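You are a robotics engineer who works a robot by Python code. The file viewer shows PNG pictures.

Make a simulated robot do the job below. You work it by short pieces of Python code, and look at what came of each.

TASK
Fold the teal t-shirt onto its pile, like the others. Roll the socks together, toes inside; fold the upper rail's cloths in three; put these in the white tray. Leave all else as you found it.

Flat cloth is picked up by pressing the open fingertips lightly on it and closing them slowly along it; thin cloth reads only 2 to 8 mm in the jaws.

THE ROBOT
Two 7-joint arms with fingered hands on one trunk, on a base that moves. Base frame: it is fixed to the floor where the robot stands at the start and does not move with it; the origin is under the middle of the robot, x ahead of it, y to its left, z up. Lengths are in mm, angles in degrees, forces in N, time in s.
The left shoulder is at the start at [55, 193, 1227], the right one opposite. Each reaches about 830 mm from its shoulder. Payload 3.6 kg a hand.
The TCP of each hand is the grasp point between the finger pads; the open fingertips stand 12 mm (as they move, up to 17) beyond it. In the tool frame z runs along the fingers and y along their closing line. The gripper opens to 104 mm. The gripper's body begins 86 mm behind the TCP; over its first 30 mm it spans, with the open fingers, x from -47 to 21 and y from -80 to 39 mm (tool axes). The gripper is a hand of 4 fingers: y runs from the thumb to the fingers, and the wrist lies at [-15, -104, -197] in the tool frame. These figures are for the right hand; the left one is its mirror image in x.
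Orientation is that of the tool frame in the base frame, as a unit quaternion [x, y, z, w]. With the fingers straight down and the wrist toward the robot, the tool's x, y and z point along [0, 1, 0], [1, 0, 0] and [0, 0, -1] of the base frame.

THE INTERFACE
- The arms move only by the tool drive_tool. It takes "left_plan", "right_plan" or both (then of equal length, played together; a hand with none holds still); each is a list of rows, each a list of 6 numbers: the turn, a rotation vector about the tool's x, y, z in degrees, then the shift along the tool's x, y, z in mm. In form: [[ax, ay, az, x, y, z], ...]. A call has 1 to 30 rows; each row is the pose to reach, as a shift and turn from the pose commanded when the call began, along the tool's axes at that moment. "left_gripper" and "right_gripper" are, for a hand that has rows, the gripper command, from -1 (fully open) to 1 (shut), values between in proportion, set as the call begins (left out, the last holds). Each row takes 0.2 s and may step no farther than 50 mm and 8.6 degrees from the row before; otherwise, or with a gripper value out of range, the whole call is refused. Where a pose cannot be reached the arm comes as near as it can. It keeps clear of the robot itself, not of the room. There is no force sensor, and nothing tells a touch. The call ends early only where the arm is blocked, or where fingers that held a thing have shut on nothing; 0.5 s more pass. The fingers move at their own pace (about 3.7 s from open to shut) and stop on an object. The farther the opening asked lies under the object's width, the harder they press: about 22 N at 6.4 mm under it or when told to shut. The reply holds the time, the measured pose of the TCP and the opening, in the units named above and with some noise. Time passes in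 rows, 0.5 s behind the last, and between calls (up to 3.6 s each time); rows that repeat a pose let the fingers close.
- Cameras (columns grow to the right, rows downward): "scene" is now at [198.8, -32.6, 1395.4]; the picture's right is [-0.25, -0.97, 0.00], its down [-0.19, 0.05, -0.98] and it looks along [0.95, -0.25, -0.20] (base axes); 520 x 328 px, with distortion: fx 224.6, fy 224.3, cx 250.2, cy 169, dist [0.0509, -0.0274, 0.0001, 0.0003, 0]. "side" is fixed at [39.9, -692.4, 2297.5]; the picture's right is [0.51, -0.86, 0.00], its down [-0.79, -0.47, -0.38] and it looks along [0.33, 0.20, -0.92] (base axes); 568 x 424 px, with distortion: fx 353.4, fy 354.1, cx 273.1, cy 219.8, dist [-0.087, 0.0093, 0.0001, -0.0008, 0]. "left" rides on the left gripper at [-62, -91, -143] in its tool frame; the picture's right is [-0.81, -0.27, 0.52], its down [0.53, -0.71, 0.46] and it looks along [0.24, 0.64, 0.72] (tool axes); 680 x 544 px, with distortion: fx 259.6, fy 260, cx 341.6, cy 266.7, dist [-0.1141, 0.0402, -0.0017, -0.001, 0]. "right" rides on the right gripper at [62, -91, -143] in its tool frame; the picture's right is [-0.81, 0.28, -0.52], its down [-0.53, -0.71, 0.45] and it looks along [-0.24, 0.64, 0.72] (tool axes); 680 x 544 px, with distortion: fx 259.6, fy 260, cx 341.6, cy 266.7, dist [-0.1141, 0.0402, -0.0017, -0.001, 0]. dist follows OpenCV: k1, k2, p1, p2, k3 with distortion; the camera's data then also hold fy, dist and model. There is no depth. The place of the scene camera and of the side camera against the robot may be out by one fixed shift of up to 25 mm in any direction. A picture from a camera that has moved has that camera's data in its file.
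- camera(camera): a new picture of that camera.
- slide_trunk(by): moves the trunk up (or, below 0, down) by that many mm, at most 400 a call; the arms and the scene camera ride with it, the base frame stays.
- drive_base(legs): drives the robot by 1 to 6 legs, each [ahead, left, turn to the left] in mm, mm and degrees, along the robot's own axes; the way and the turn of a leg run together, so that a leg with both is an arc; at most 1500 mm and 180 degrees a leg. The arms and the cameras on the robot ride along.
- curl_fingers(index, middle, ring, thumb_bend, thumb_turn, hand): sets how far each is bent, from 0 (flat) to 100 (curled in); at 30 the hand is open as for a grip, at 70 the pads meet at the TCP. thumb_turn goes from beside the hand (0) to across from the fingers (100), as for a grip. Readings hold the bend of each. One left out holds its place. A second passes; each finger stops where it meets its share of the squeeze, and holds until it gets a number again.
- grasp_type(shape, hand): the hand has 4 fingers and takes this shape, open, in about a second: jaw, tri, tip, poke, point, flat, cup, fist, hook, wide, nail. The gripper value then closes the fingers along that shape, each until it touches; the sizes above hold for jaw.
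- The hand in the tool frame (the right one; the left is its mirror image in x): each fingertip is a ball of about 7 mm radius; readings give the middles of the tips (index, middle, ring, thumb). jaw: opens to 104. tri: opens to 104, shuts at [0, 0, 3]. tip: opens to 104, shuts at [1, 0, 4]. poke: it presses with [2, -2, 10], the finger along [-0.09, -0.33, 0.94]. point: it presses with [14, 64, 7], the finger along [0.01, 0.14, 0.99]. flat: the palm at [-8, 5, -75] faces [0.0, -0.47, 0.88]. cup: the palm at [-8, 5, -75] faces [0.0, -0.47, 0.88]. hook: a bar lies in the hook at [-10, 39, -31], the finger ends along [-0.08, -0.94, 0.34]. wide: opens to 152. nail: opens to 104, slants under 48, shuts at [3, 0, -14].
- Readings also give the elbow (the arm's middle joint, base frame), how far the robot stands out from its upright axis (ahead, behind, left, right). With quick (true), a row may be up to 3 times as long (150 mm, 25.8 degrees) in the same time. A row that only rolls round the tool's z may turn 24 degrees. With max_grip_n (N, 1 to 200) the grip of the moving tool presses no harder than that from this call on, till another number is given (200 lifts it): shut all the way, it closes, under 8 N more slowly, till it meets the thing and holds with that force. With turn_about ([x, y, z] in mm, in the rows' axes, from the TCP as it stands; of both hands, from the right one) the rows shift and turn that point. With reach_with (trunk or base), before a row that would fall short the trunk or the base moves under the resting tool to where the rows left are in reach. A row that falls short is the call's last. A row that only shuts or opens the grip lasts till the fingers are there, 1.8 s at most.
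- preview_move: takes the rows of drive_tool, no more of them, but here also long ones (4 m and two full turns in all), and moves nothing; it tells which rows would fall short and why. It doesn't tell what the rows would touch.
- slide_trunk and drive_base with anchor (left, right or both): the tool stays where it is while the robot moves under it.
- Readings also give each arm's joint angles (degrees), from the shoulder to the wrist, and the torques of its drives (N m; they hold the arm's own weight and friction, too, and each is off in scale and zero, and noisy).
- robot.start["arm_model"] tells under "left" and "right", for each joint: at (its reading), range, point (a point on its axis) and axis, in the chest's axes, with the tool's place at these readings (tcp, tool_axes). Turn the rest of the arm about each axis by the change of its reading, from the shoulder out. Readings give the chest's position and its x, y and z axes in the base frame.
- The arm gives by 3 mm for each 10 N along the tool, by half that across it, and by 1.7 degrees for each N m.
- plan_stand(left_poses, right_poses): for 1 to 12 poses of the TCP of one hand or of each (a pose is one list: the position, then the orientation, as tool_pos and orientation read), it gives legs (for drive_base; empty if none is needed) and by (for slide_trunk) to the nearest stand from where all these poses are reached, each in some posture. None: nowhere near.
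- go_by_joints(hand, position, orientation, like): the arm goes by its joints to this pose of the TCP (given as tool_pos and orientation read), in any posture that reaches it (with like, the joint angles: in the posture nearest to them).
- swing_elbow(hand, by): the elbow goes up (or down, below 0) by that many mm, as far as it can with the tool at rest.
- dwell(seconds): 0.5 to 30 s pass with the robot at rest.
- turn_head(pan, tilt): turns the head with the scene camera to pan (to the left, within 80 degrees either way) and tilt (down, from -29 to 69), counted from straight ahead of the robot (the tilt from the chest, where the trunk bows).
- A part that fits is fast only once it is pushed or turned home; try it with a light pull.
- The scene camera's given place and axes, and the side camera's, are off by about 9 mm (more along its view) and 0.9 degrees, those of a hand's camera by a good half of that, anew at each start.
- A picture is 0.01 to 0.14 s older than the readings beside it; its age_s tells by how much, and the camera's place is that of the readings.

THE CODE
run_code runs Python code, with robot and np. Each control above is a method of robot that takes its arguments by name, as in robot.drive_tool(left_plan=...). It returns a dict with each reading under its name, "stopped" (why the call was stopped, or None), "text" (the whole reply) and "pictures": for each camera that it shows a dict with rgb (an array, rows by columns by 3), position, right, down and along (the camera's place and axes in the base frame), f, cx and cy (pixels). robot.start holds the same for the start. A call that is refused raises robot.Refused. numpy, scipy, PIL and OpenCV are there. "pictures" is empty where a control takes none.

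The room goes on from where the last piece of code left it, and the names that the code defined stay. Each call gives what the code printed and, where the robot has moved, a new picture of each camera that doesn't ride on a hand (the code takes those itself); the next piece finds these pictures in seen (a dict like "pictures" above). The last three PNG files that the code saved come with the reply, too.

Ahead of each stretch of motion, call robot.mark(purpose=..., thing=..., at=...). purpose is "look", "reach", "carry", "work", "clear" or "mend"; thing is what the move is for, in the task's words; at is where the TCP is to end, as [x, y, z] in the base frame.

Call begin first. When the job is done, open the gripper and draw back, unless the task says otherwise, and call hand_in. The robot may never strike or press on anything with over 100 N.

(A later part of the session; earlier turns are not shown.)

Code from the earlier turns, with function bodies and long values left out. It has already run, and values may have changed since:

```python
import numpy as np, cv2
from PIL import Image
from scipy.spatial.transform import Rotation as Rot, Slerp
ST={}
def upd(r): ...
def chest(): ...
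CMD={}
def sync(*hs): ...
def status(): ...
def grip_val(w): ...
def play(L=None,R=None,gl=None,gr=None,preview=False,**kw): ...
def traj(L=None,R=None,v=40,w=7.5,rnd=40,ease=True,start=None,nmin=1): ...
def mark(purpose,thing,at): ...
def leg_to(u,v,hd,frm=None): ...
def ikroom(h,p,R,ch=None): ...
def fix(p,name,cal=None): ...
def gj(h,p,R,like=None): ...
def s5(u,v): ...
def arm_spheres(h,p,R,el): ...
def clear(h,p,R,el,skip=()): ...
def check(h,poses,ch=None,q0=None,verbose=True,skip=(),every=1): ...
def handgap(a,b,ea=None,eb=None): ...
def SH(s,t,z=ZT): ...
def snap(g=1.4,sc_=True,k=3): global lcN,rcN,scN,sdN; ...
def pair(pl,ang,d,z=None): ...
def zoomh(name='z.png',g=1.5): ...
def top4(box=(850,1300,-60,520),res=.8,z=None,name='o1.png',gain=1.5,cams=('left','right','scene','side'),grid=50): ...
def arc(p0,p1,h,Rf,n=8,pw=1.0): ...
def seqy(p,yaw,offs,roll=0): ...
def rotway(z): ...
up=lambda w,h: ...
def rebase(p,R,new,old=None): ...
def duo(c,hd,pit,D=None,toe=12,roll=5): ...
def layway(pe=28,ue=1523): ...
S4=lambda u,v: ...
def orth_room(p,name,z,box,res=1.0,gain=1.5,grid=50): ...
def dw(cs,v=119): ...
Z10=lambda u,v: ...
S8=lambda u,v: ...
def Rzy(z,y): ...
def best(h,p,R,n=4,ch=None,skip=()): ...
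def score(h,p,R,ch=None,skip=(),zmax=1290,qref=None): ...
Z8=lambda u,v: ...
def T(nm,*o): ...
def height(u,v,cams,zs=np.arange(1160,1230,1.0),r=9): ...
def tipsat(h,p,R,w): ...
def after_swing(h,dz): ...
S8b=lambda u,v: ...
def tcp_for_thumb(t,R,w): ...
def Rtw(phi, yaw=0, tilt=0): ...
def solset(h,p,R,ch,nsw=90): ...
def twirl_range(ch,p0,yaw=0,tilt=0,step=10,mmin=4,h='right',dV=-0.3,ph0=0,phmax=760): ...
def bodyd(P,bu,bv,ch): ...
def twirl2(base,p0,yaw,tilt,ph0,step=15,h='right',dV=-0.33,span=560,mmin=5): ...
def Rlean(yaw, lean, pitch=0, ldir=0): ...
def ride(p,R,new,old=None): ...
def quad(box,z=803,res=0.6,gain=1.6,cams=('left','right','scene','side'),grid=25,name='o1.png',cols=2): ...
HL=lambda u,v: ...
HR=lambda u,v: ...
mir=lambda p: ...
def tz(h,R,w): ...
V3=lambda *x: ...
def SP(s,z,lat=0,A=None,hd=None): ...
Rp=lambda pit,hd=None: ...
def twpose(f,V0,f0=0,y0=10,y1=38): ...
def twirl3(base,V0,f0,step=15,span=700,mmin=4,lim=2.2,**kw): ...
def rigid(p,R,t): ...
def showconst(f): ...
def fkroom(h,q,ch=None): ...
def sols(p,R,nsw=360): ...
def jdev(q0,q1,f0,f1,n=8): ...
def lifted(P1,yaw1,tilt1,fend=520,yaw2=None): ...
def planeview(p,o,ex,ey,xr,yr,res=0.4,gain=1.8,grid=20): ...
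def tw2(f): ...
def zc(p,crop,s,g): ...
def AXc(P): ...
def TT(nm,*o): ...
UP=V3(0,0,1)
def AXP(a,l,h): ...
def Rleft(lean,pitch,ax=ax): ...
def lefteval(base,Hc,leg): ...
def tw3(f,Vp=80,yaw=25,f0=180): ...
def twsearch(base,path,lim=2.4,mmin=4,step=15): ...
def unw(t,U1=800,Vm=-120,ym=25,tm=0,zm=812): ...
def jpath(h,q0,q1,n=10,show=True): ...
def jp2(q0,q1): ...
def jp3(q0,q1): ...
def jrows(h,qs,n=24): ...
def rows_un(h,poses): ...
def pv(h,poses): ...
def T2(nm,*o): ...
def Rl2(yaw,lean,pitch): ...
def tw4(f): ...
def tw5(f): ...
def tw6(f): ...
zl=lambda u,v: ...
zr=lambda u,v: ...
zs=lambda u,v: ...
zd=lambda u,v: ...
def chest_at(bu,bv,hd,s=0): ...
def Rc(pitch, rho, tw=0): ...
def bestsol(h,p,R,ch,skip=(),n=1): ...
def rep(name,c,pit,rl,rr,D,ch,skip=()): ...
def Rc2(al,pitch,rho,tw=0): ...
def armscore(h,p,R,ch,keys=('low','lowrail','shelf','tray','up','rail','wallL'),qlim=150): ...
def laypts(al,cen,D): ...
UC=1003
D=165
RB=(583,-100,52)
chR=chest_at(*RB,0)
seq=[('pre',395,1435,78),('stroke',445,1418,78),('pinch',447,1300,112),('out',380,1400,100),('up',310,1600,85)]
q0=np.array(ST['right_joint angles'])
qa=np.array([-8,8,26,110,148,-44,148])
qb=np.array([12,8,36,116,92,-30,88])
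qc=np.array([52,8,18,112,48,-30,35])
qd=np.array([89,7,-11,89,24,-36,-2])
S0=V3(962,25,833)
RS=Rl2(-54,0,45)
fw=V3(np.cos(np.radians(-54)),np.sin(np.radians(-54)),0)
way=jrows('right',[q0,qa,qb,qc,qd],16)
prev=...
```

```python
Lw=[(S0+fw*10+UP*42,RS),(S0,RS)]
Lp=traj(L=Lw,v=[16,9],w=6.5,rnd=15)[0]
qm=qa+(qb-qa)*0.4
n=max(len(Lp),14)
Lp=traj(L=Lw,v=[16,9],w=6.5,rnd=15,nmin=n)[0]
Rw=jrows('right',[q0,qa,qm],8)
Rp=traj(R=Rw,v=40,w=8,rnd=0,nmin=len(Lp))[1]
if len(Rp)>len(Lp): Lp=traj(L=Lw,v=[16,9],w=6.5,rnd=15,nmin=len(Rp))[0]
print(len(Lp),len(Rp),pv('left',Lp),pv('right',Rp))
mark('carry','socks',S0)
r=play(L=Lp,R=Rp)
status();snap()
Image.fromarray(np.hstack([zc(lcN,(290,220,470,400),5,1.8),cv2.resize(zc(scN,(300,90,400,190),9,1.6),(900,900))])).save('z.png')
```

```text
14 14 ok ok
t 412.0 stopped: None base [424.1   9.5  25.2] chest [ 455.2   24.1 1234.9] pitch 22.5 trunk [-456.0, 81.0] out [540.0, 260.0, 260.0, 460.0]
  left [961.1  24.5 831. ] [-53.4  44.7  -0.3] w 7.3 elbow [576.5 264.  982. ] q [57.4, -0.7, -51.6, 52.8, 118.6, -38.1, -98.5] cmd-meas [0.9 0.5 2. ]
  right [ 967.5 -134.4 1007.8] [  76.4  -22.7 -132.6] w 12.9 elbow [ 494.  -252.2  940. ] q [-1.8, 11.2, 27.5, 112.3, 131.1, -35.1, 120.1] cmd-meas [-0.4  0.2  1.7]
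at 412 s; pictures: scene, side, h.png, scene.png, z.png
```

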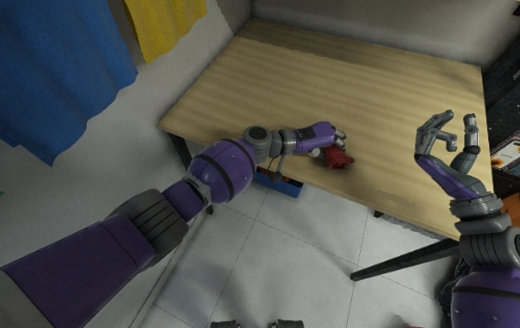

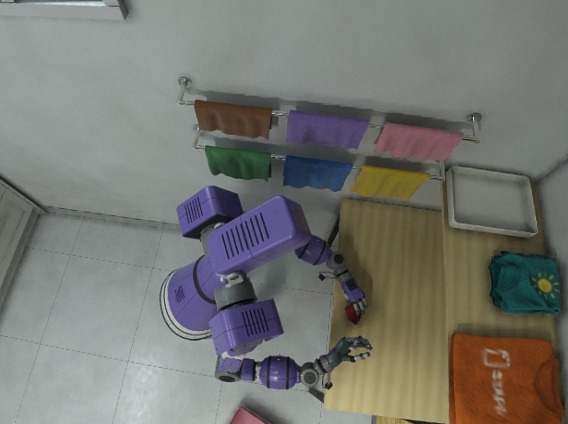

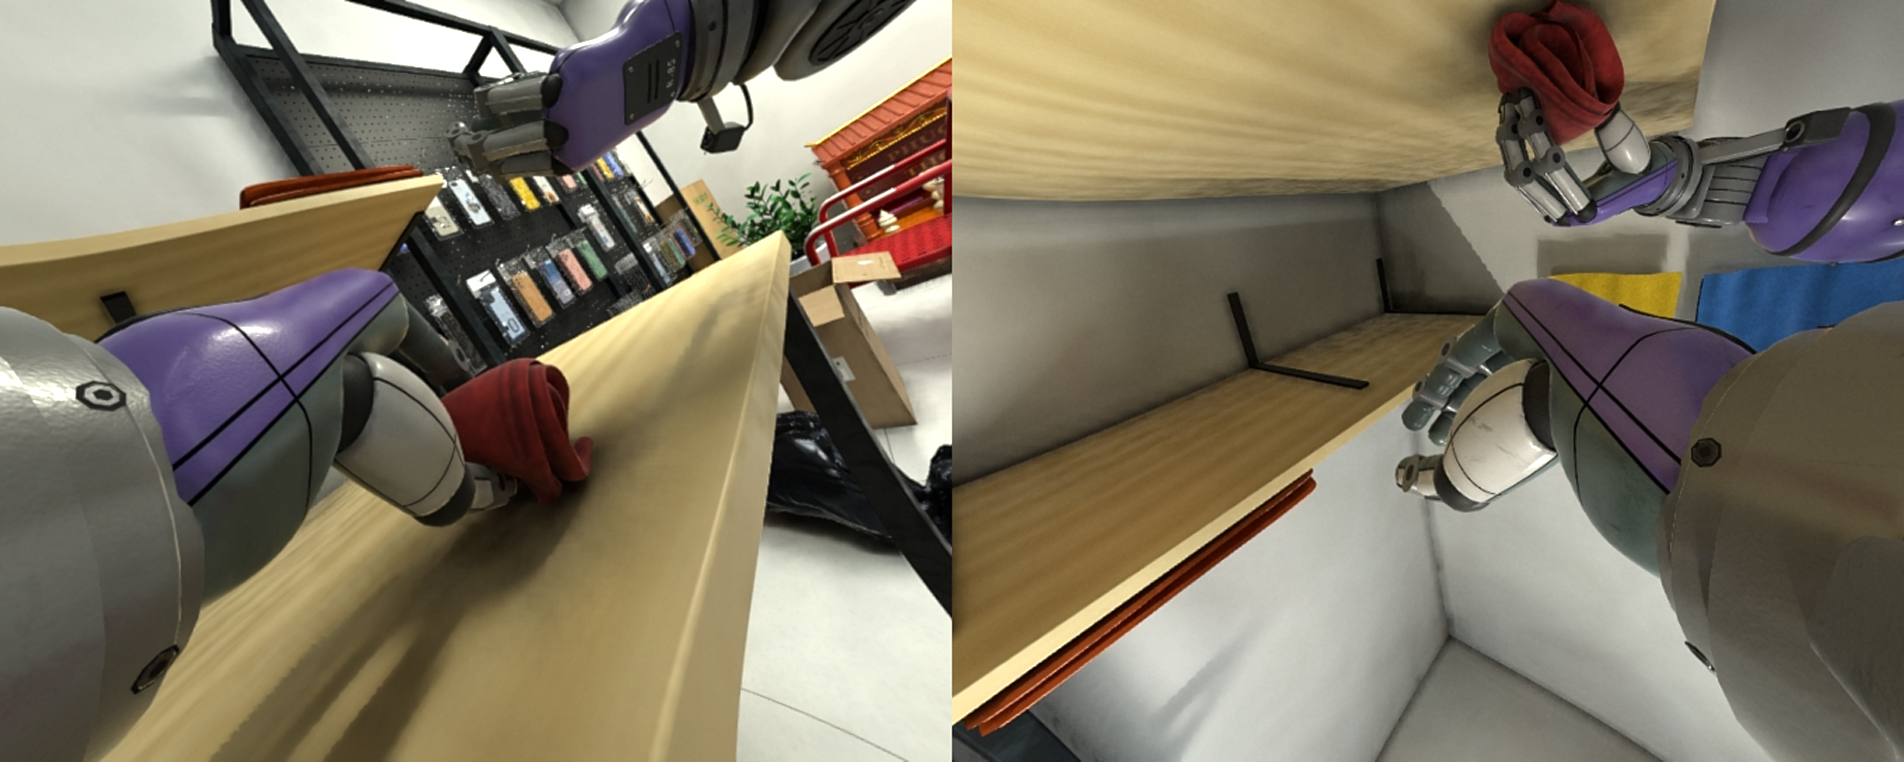

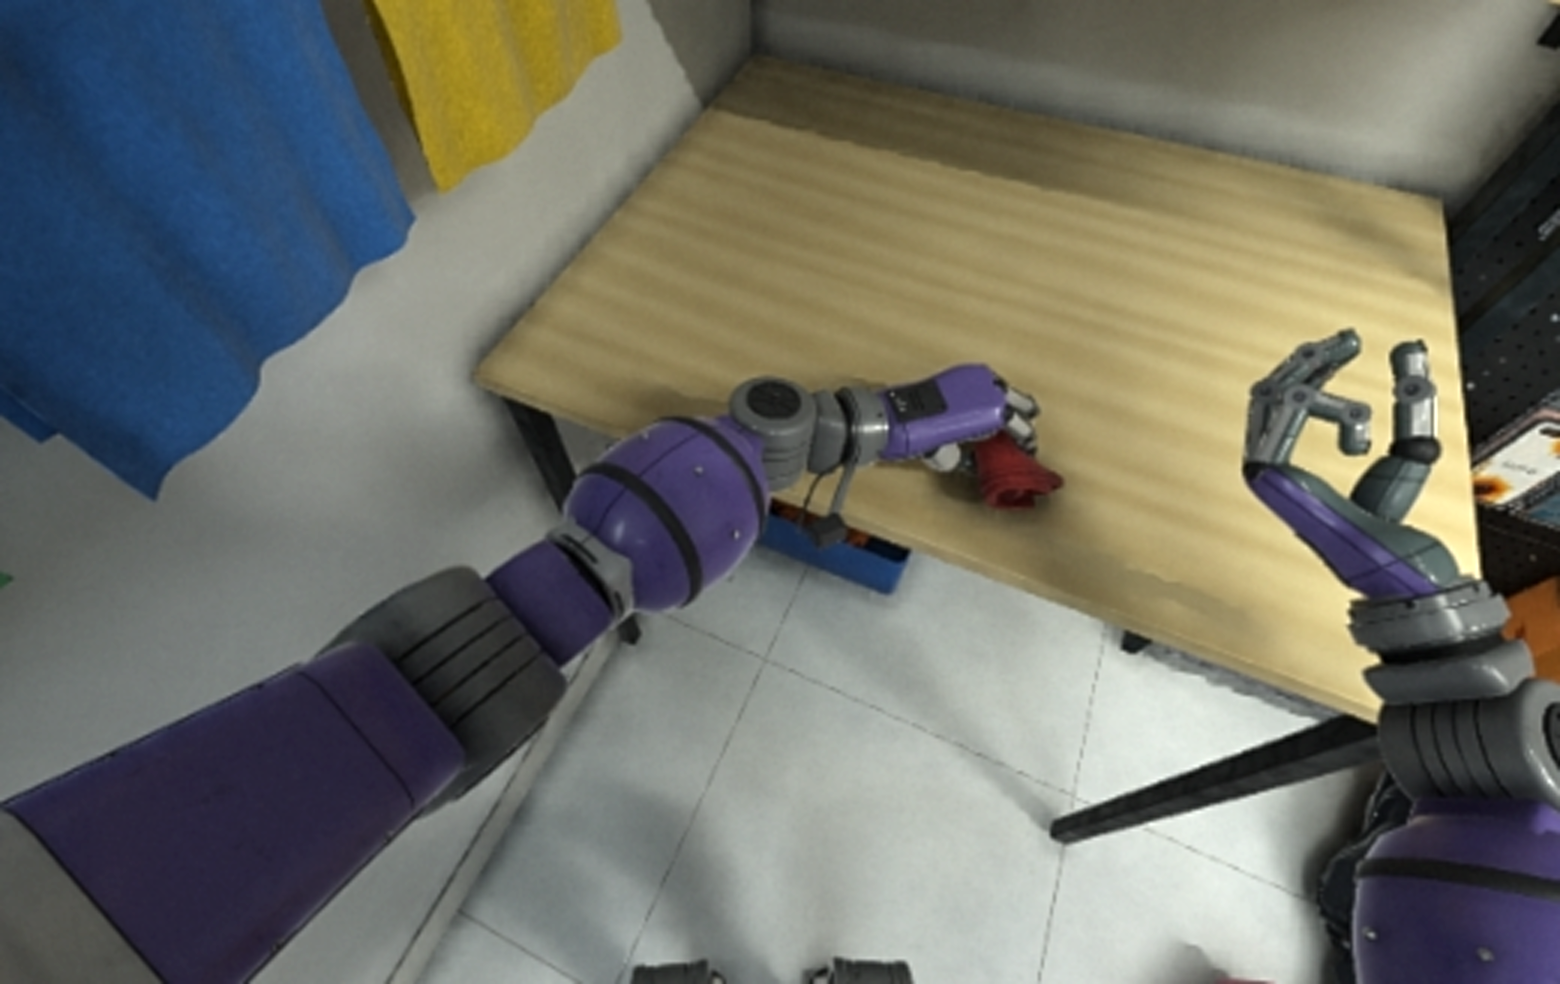

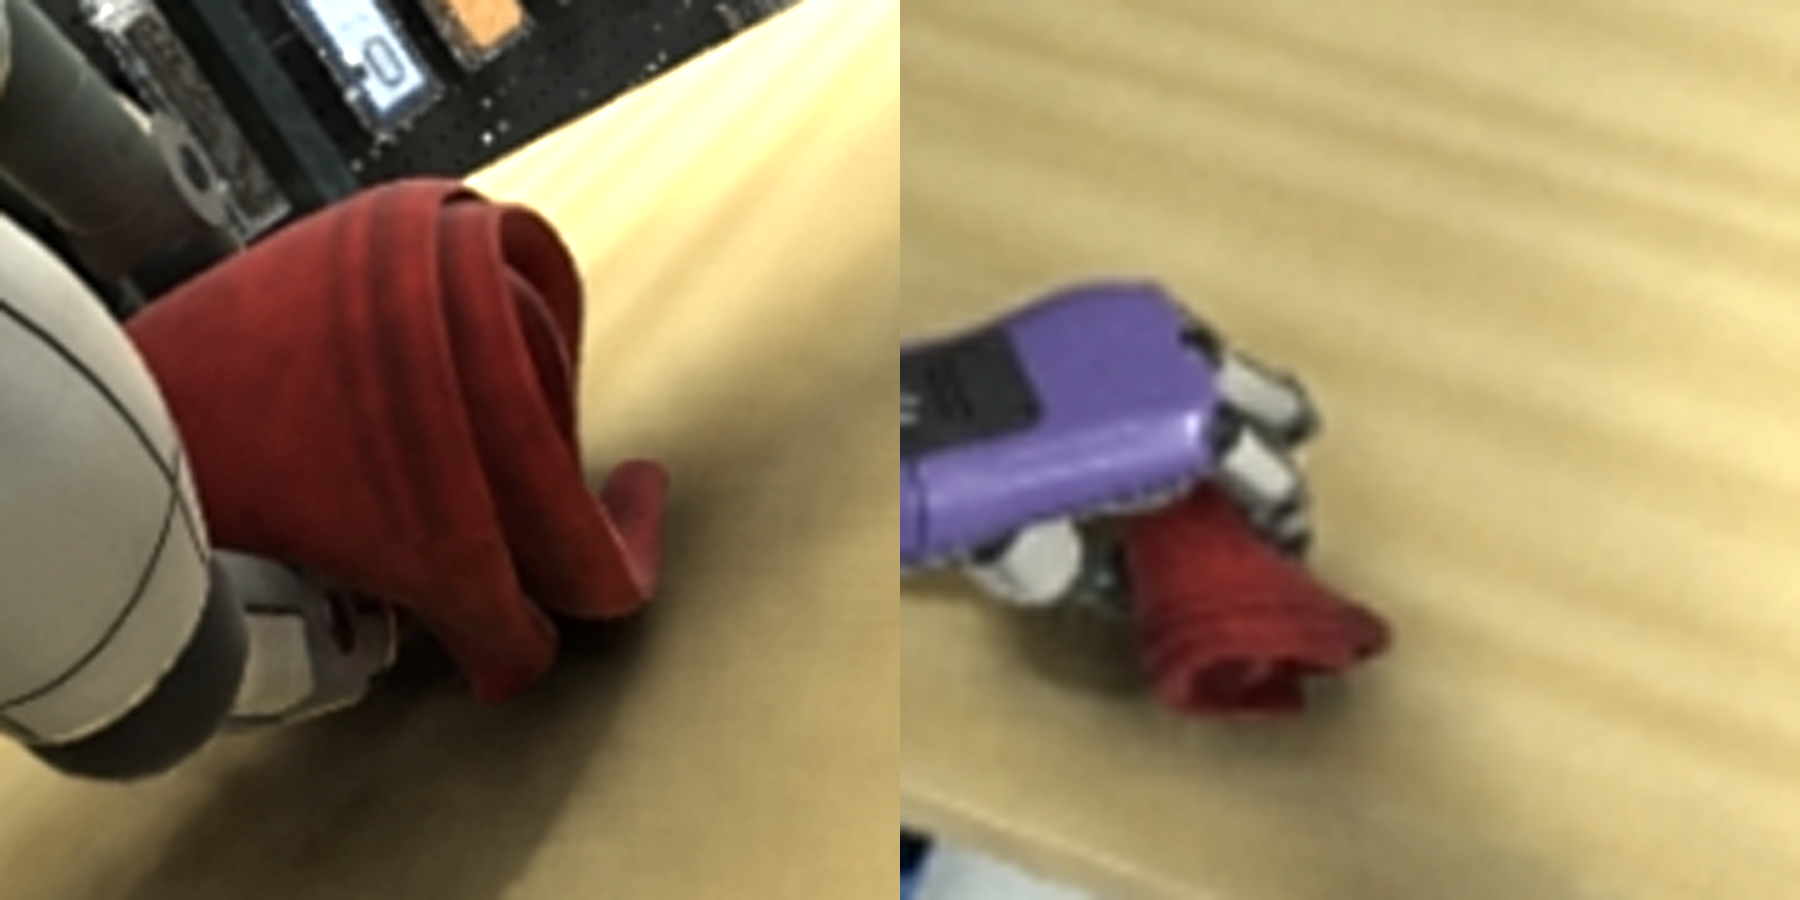

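```python
ax2=V3(-fw[1],fw[0],0)
im1=planeview(fix(rcN,'right'),V3(962,25,800)-ax2*38,fw,UP,(-80,80),(-20,120),0.2,2.0,10)
im2=cv2.rotate(zc(rcN,(360,0,500,130),6,1.8),cv2.ROTATE_180)
Image.fromarray(np.hstack([im1[:700],im2[:700]])).save('z.png')
robot.dwell if False else None
print(ST['left_fingertips'])
```

```text
[[-5.8, 8.9, 4.6], [11.3, 8.1, 4.7], [27.9, 0.9, -0.5], [1.6, -17.7, 4.2]]
at 412 s; pictures: z.png
```

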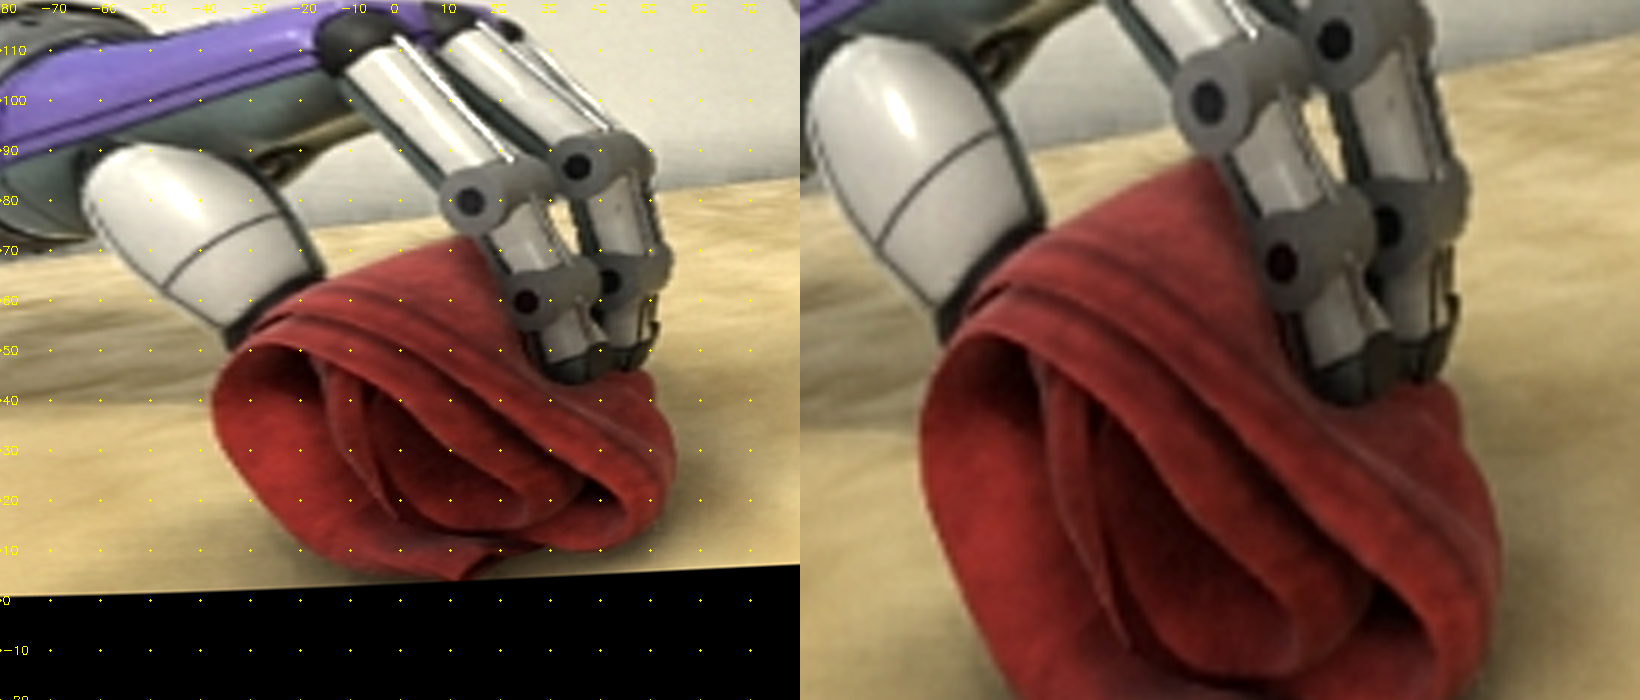

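View /workdir/runs/start0/z.png

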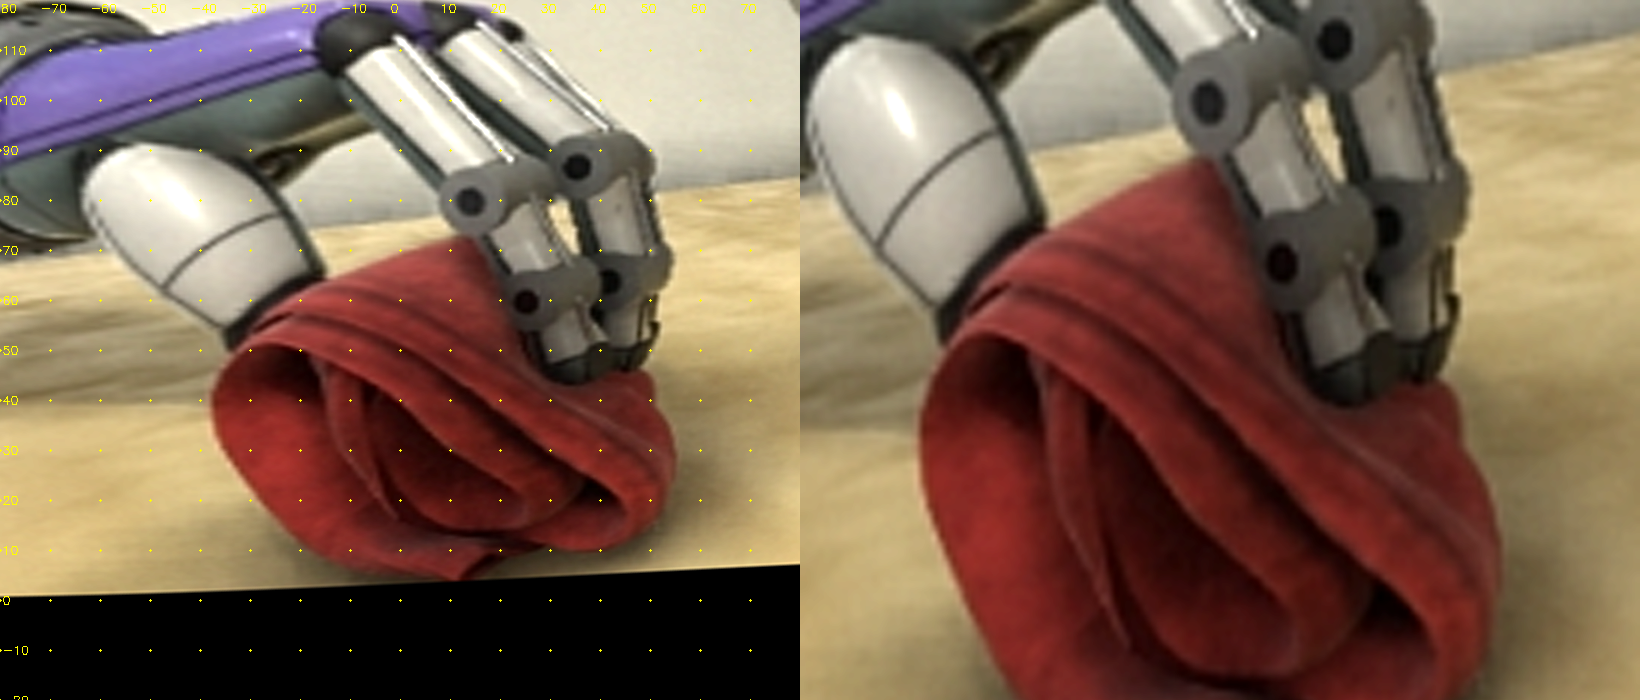

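```python
S1=S0-fw*75+UP*85
Lp=[(S0+UP*z-fw*b,RS) for b,z in((0,1),(1,2.5),(3,4.5),(6,6.5),(10,8),(16,10),(23,13),(31,18),(40,27),(51,41),(62,58),(71,75),(75,85))]
q1=np.array(ST['right_joint angles']);qn=qb+(qc-qb)*0.25
Rw=jrows('right',[q1,qb,qn],8)
Rp=traj(R=Rw,v=40,w=8.3,rnd=0,nmin=len(Lp))[1]
print(len(Lp),len(Rp))
while len(Lp)<len(Rp): Lp.append(Lp[-1])
print(pv('left',Lp),pv('right',Rp))
mark('clear','socks',S1)
r=play(L=Lp,R=Rp,gl=grip_val(64))
status();snap()
Image.fromarray(np.hstack([zc(lcN,(290,220,470,400),5,1.8),cv2.resize(zc(scN,(300,110,380,190),9,1.6),(900,900))])).save('z.png')
```

```text
13 13
ok ok
t 415.2 stopped: None base [424.1   9.5  25.2] chest [ 455.1   23.9 1235.1] pitch 22.4 trunk [-456.0, 81.0] out [540.0, 260.0, 350.0, 450.0]
  left [917.1  84.9 917. ] [-53.5  44.8  -0.2] w 63.2 elbow [531.5 366.3 999. ] q [60.2, 20.2, -57.9, 84.6, 113.0, -30.8, -73.0] cmd-meas [0.8 0.8 1. ]
  right [1037.6  -98.  1130.2] [ -9.7 -22.  133.8] w 12.9 elbow [ 597.1 -259.5  940. ] q [15.0, 21.5, 22.4, 115.0, 85.6, -14.0, 79.4] cmd-meas [-0.4  0.4  1.1]
at 415 s; pictures: scene, side, h.png, scene.png, z.png
```

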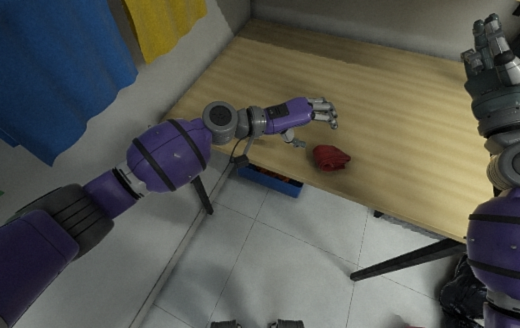

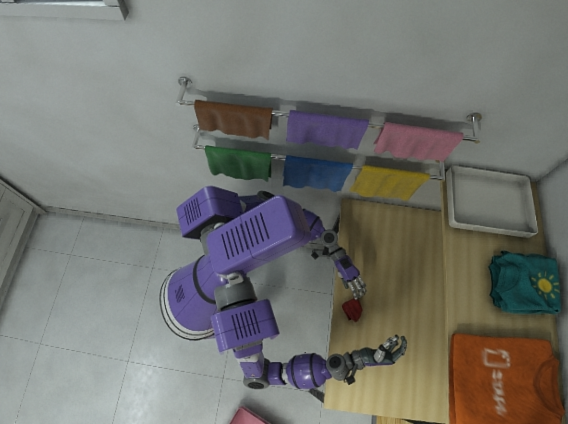

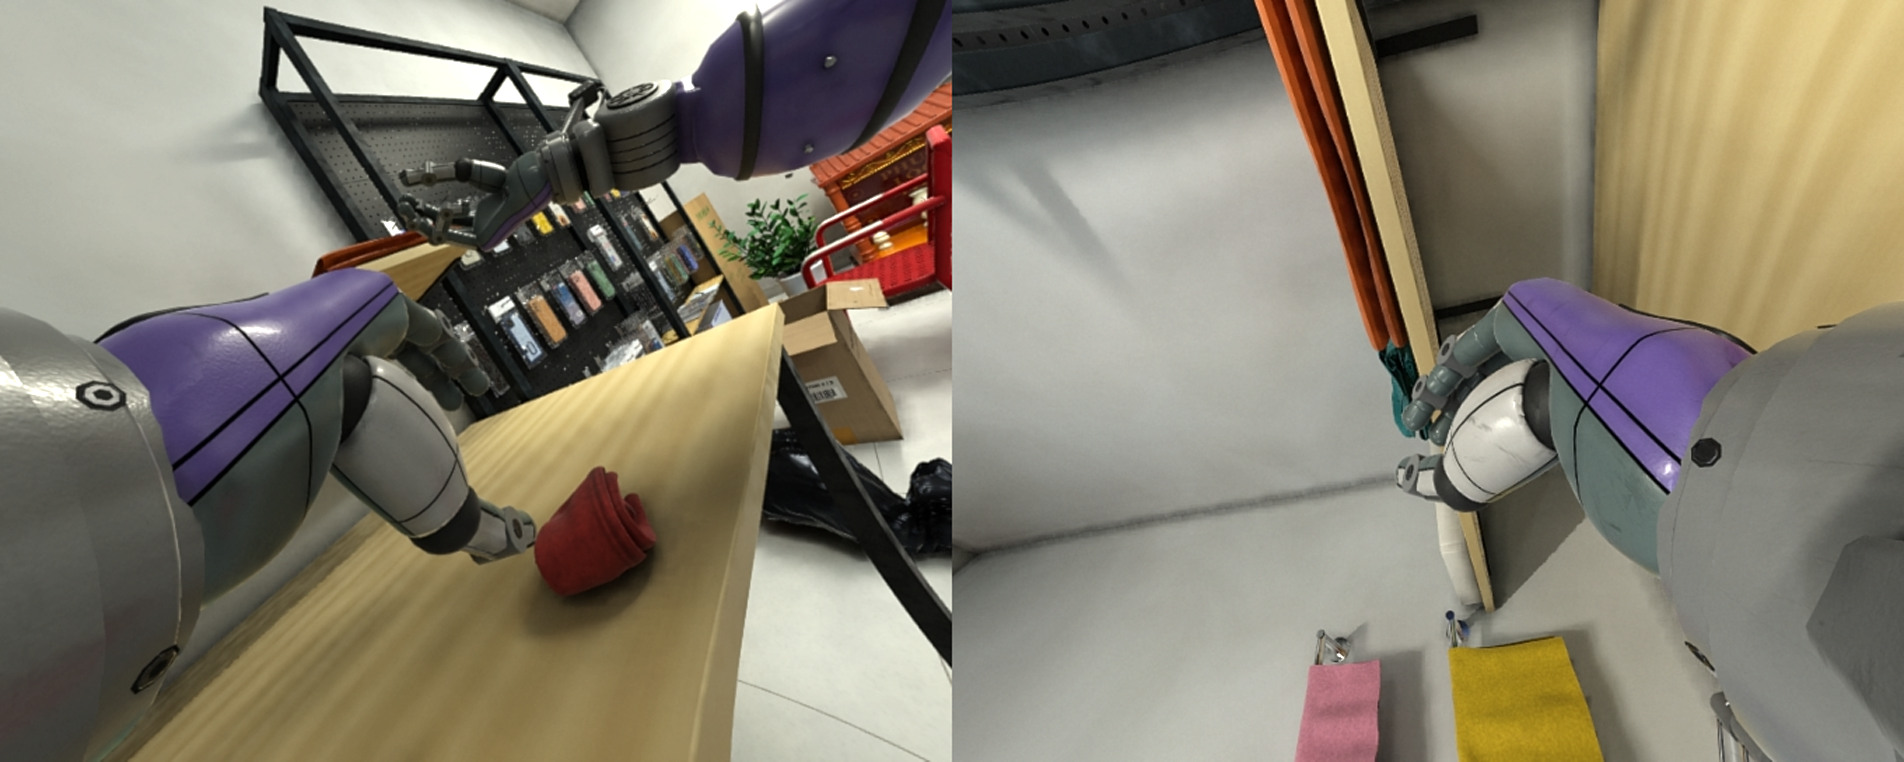

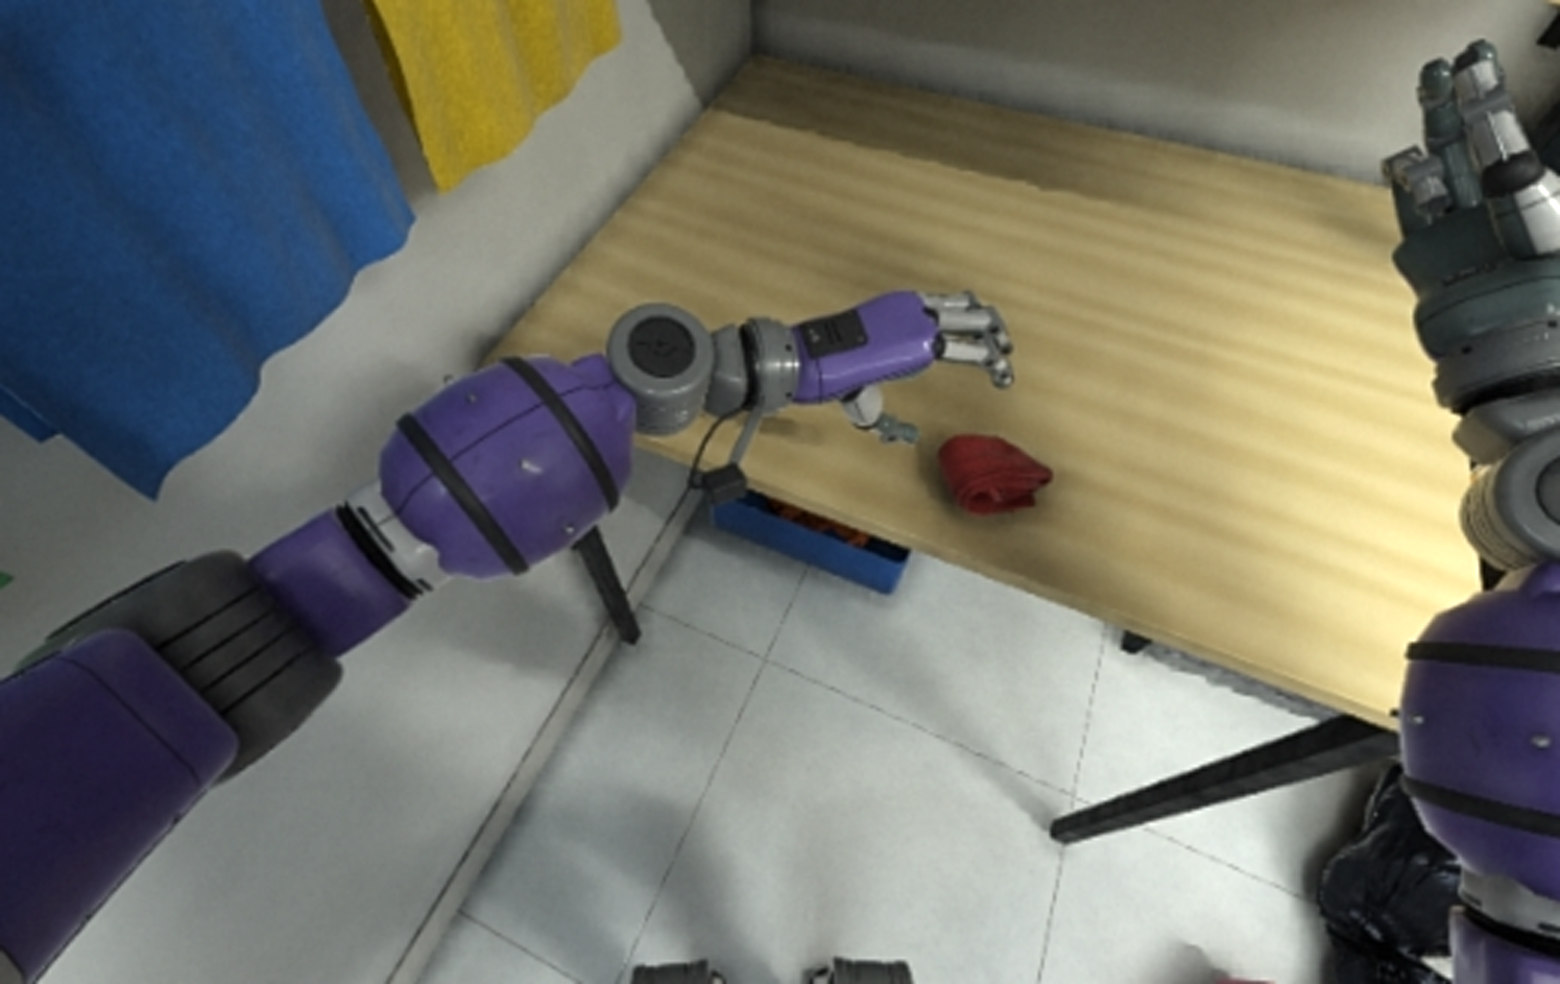

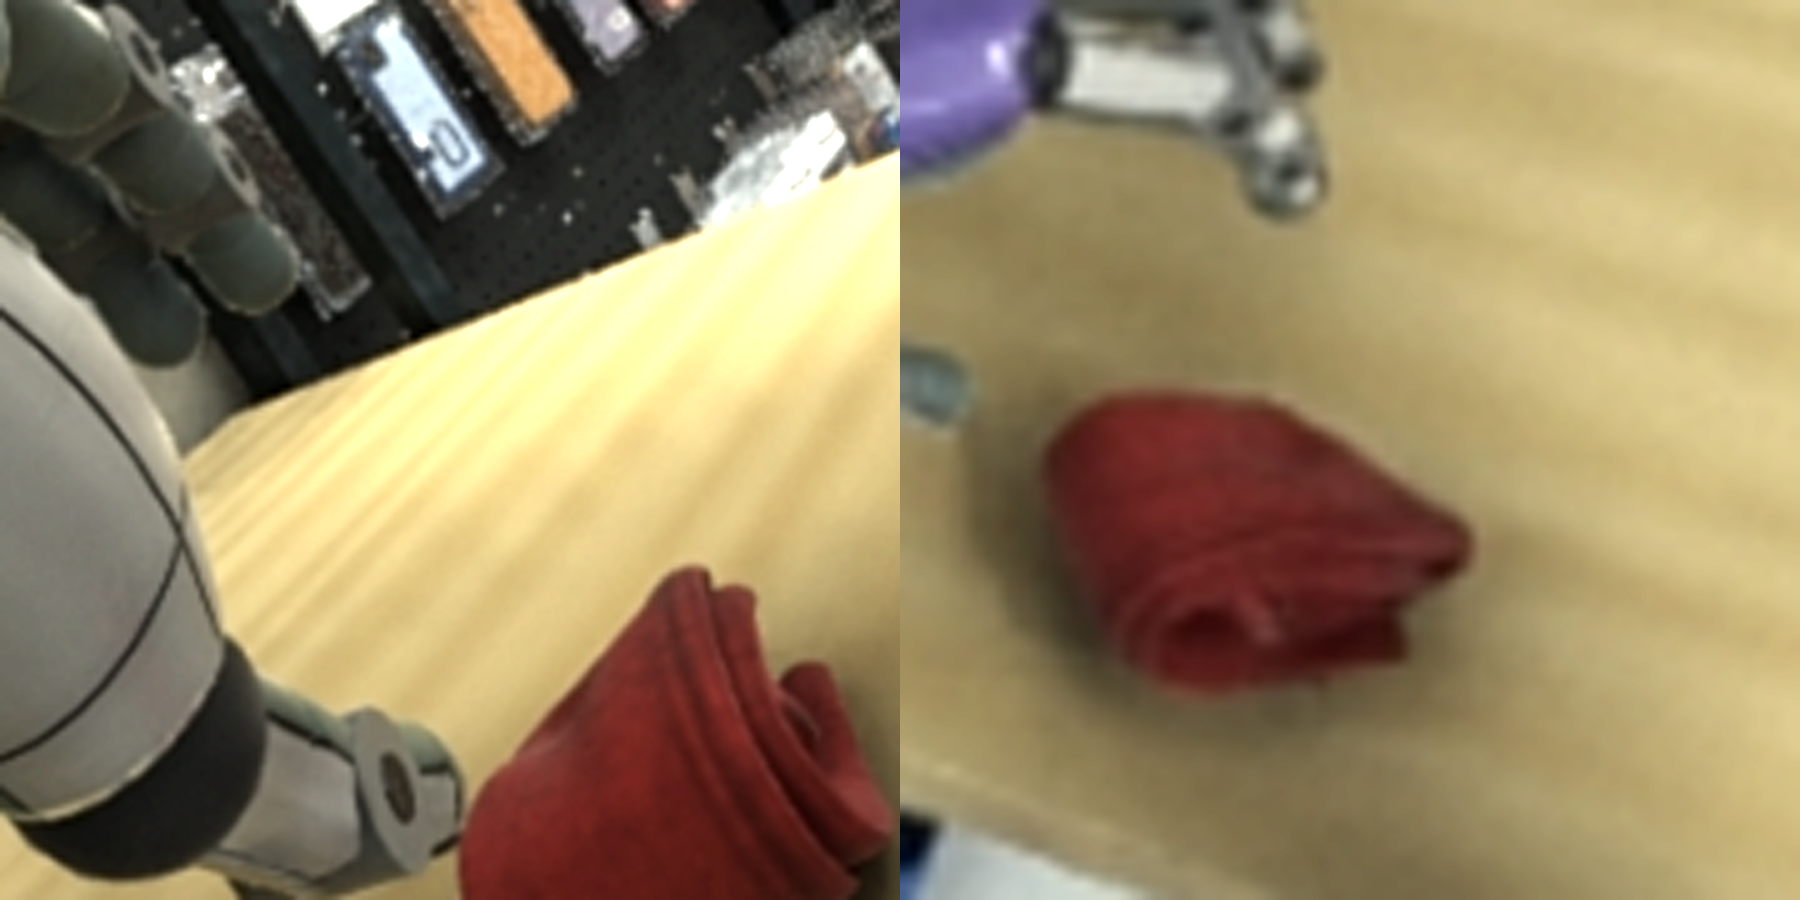

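```python
ROLL_PICS=(lcN,scN,sdN)
RB=(583,-100,52);chR=chest_at(*RB,0)
preL=(V3(UC-D/2,392,1435),Rc(78,20));preR=(V3(UC+D/2,392,1435),Rc(78,20))
qL0=np.array(ST['left_joint angles']);qL1=np.array([91,-5,-36,102,-48,-77,38]);qR0=np.array(ST['right_joint angles']);qR1=np.array([89,7,-11,89,24,-36,-2])
def jpath(h,qa,qb,ch,n=8):
    sg=1 if h=='left' else -1
    for t in np.linspace(0,1,n+1):
        q=qa+(qb-qa)*t;p,R=fkroom(h,q,ch);sol,d=ikroom(h,p,R,ch);j=((sol[:,:7]-q)**2).sum(1).argmin();el=sol[j,7:10]
        print(h[0],round(t,2),p.round(),'wr',(p+R@[15*sg,-104,-197]).round(),'el',el.round(),'clr',clear(h,p,R,el))
jpath('right',qR0,qR1,chest(),6);jpath('left',qL0,qL1,chR,8)
print(rebase(*preR,RB)[0],rebase(*preL,RB)[0])
```

```text
r 0.0 [1037.  -98. 1131.] wr [ 866. -202. 1033.] el [ 597. -258.  940.] clr (np.float64(141.09442651516096), 'shelf', 4)
r 0.17 [1061.  -32. 1157.] wr [ 905. -157. 1058.] el [ 649. -224.  940.] clr (np.float64(103.43012823448319), 'shelf', 4)
r 0.33 [1081.   35. 1193.] wr [ 938. -109. 1099.] el [ 699. -184.  953.] clr (np.float64(80.4346239900118), 'shelf', 4)
r 0.5 [1094.   98. 1240.] wr [ 963.  -61. 1153.] el [ 745. -140.  979.] clr (np.float64(96.71875643463738), 'shelf', 4)
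r 0.67 [1101.  153. 1296.] wr [ 974.  -14. 1220.] el [ 787. -110. 1021.] clr (np.float64(153.21764740656184), 'shelf', 3)
r 0.83 [1100.  197. 1361.] wr [ 970.   27. 1295.] el [ 818.  -79. 1072.] clr (np.float64(209.9514523310536), 'orange', 0)
r 1.0 [1089.  225. 1438.] wr [ 950.   63. 1373.] el [ 836.  -46. 1130.] clr (np.float64(235.40093167692612), 'up', 4)
l 0.0 [991. 192. 917.] wr [808. 301. 983.] el [520. 271. 999.] clr (np.float64(91.31093088040595), 'low', 0)
l 0.12 [1008.  197.  943.] wr [ 832.  299. 1034.] el [ 543.  280. 1015.] clr (np.float64(89.33561356546471), 'low', 0)
l 0.25 [1027.  219.  973.] wr [ 850.  293. 1086.] el [ 567.  276. 1022.] clr (np.float64(95.17958147780035), 'low', 8)
l 0.38 [1045.  256. 1015.] wr [ 862.  284. 1138.] el [ 588.  283. 1041.] clr (np.float64(98.73678549389979), 'low', 8)
l 0.5 [1058.  301. 1076.] wr [ 868.  272. 1189.] el [ 613.  276. 1051.] clr (np.float64(108.105686685448), 'low', 7)
l 0.62 [1056.  344. 1156.] wr [ 868.  257. 1239.] el [ 631.  280. 1074.] clr (np.float64(93.5493462796927), 'low', 4)
l 0.75 [1034.  379. 1249.] wr [ 863.  240. 1286.] el [ 647.  282. 1097.] clr (np.float64(69.57755169046628), 'up', 4)
l 0.88 [ 988.  398. 1346.] wr [ 854.  221. 1330.] el [ 670.  270. 1111.] clr (np.float64(58.467008762968476), 'up', 4)
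l 1.0 [ 918.  399. 1435.] wr [ 840.  200. 1370.] el [ 683.  269. 1136.] clr (np.float64(66.41769320237121), 'up', 4)
[1094.5  222.1 1435. ] [ 947.2  296.4 1435. ]
at 415 s; pictures: none, as the robot has not moved
```

```python
pr,Rr_=rebase(*preR,RB)
mark('reach','upper rail cloth (pink)',preR[0])
try:
    r=gj('right',pr,Rr_,like=qR1);print(r['text'][:200])
except robot.Refused as e:
    print('refused',e)
status()
```

```text
time_s: 418.1
left_tool_pos: [432.2, -813.4, 916.6]
left_orientation: [0.891, -0.246, -0.104, 0.367]
left_gripper_width: 63.2
left_shape: jaw
left_bend: [46.0, 45.0, 45.0, 46.0, 99.0]
left_fingertips:
t 418.1 stopped: None base [424.1   9.5  25.2] chest [ 455.3   24.  1234.5] pitch 22.5 trunk [-456.0, 81.0] out [720.0, 260.0, 350.0, 310.0]
  left [917.2  84.8 916.6] [-53.4  44.8  -0.4] w 63.2 elbow [532.4 365.9 998. ] q [60.2, 20.2, -57.9, 84.7, 113.0, -30.8, -72.9] cmd-meas [0.7 0.9 1.4]
  right [1094.4  222.3 1435.4] [ 63.7  77.9 -20.4] w 12.9 elbow [ 845.1  -68.4 1137. ] q [90.4, 11.9, -16.1, 88.4, 23.0, -34.4, 5.0] cmd-meas [0. 0. 0.]
at 418 s; pictures: scene, side
```

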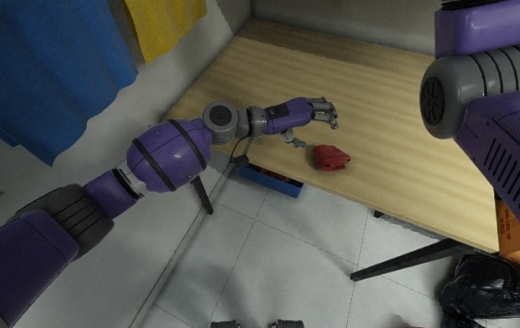

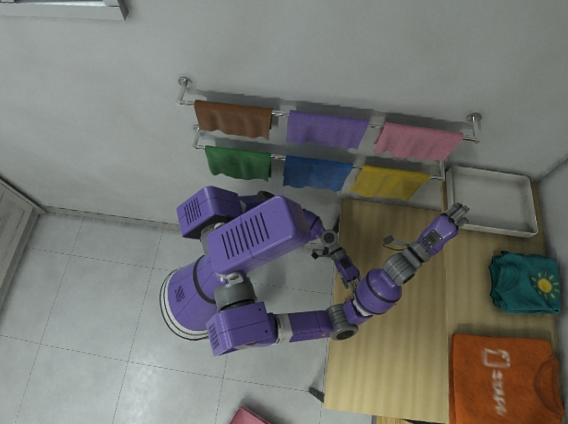

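```python
r=upd(robot.drive_base(legs=[leg_to(*RB)]));sync()
r=upd(robot.turn_head(pan=0,tilt=15))
status();snap()
```

```text
t 422.2 stopped: None base [577.5 -99.1  52.2] chest [ 601.4  -67.2 1234.5] pitch 22.5 trunk [-456.0, 81.0] out [720.0, 260.0, 350.0, 310.0]
  left [984.4 198.1 916.9] [-26.2  44.8  -0.3] w 63.2 elbow [513.2 273.1 998. ] q [60.3, 20.2, -57.9, 84.7, 113.0, -30.8, -72.9] cmd-meas [-0.  -0.1  0. ]
  right [1079.3  400.9 1435.1] [ 90.1  78.1 -19.7] w 12.9 elbow [ 990.    29.2 1137. ] q [90.3, 11.9, -16.0, 88.5, 23.1, -34.2, 5.2] cmd-meas [ 0.  -0.2  0.1]
at 422 s; pictures: scene, side, h.png, scene.png
```

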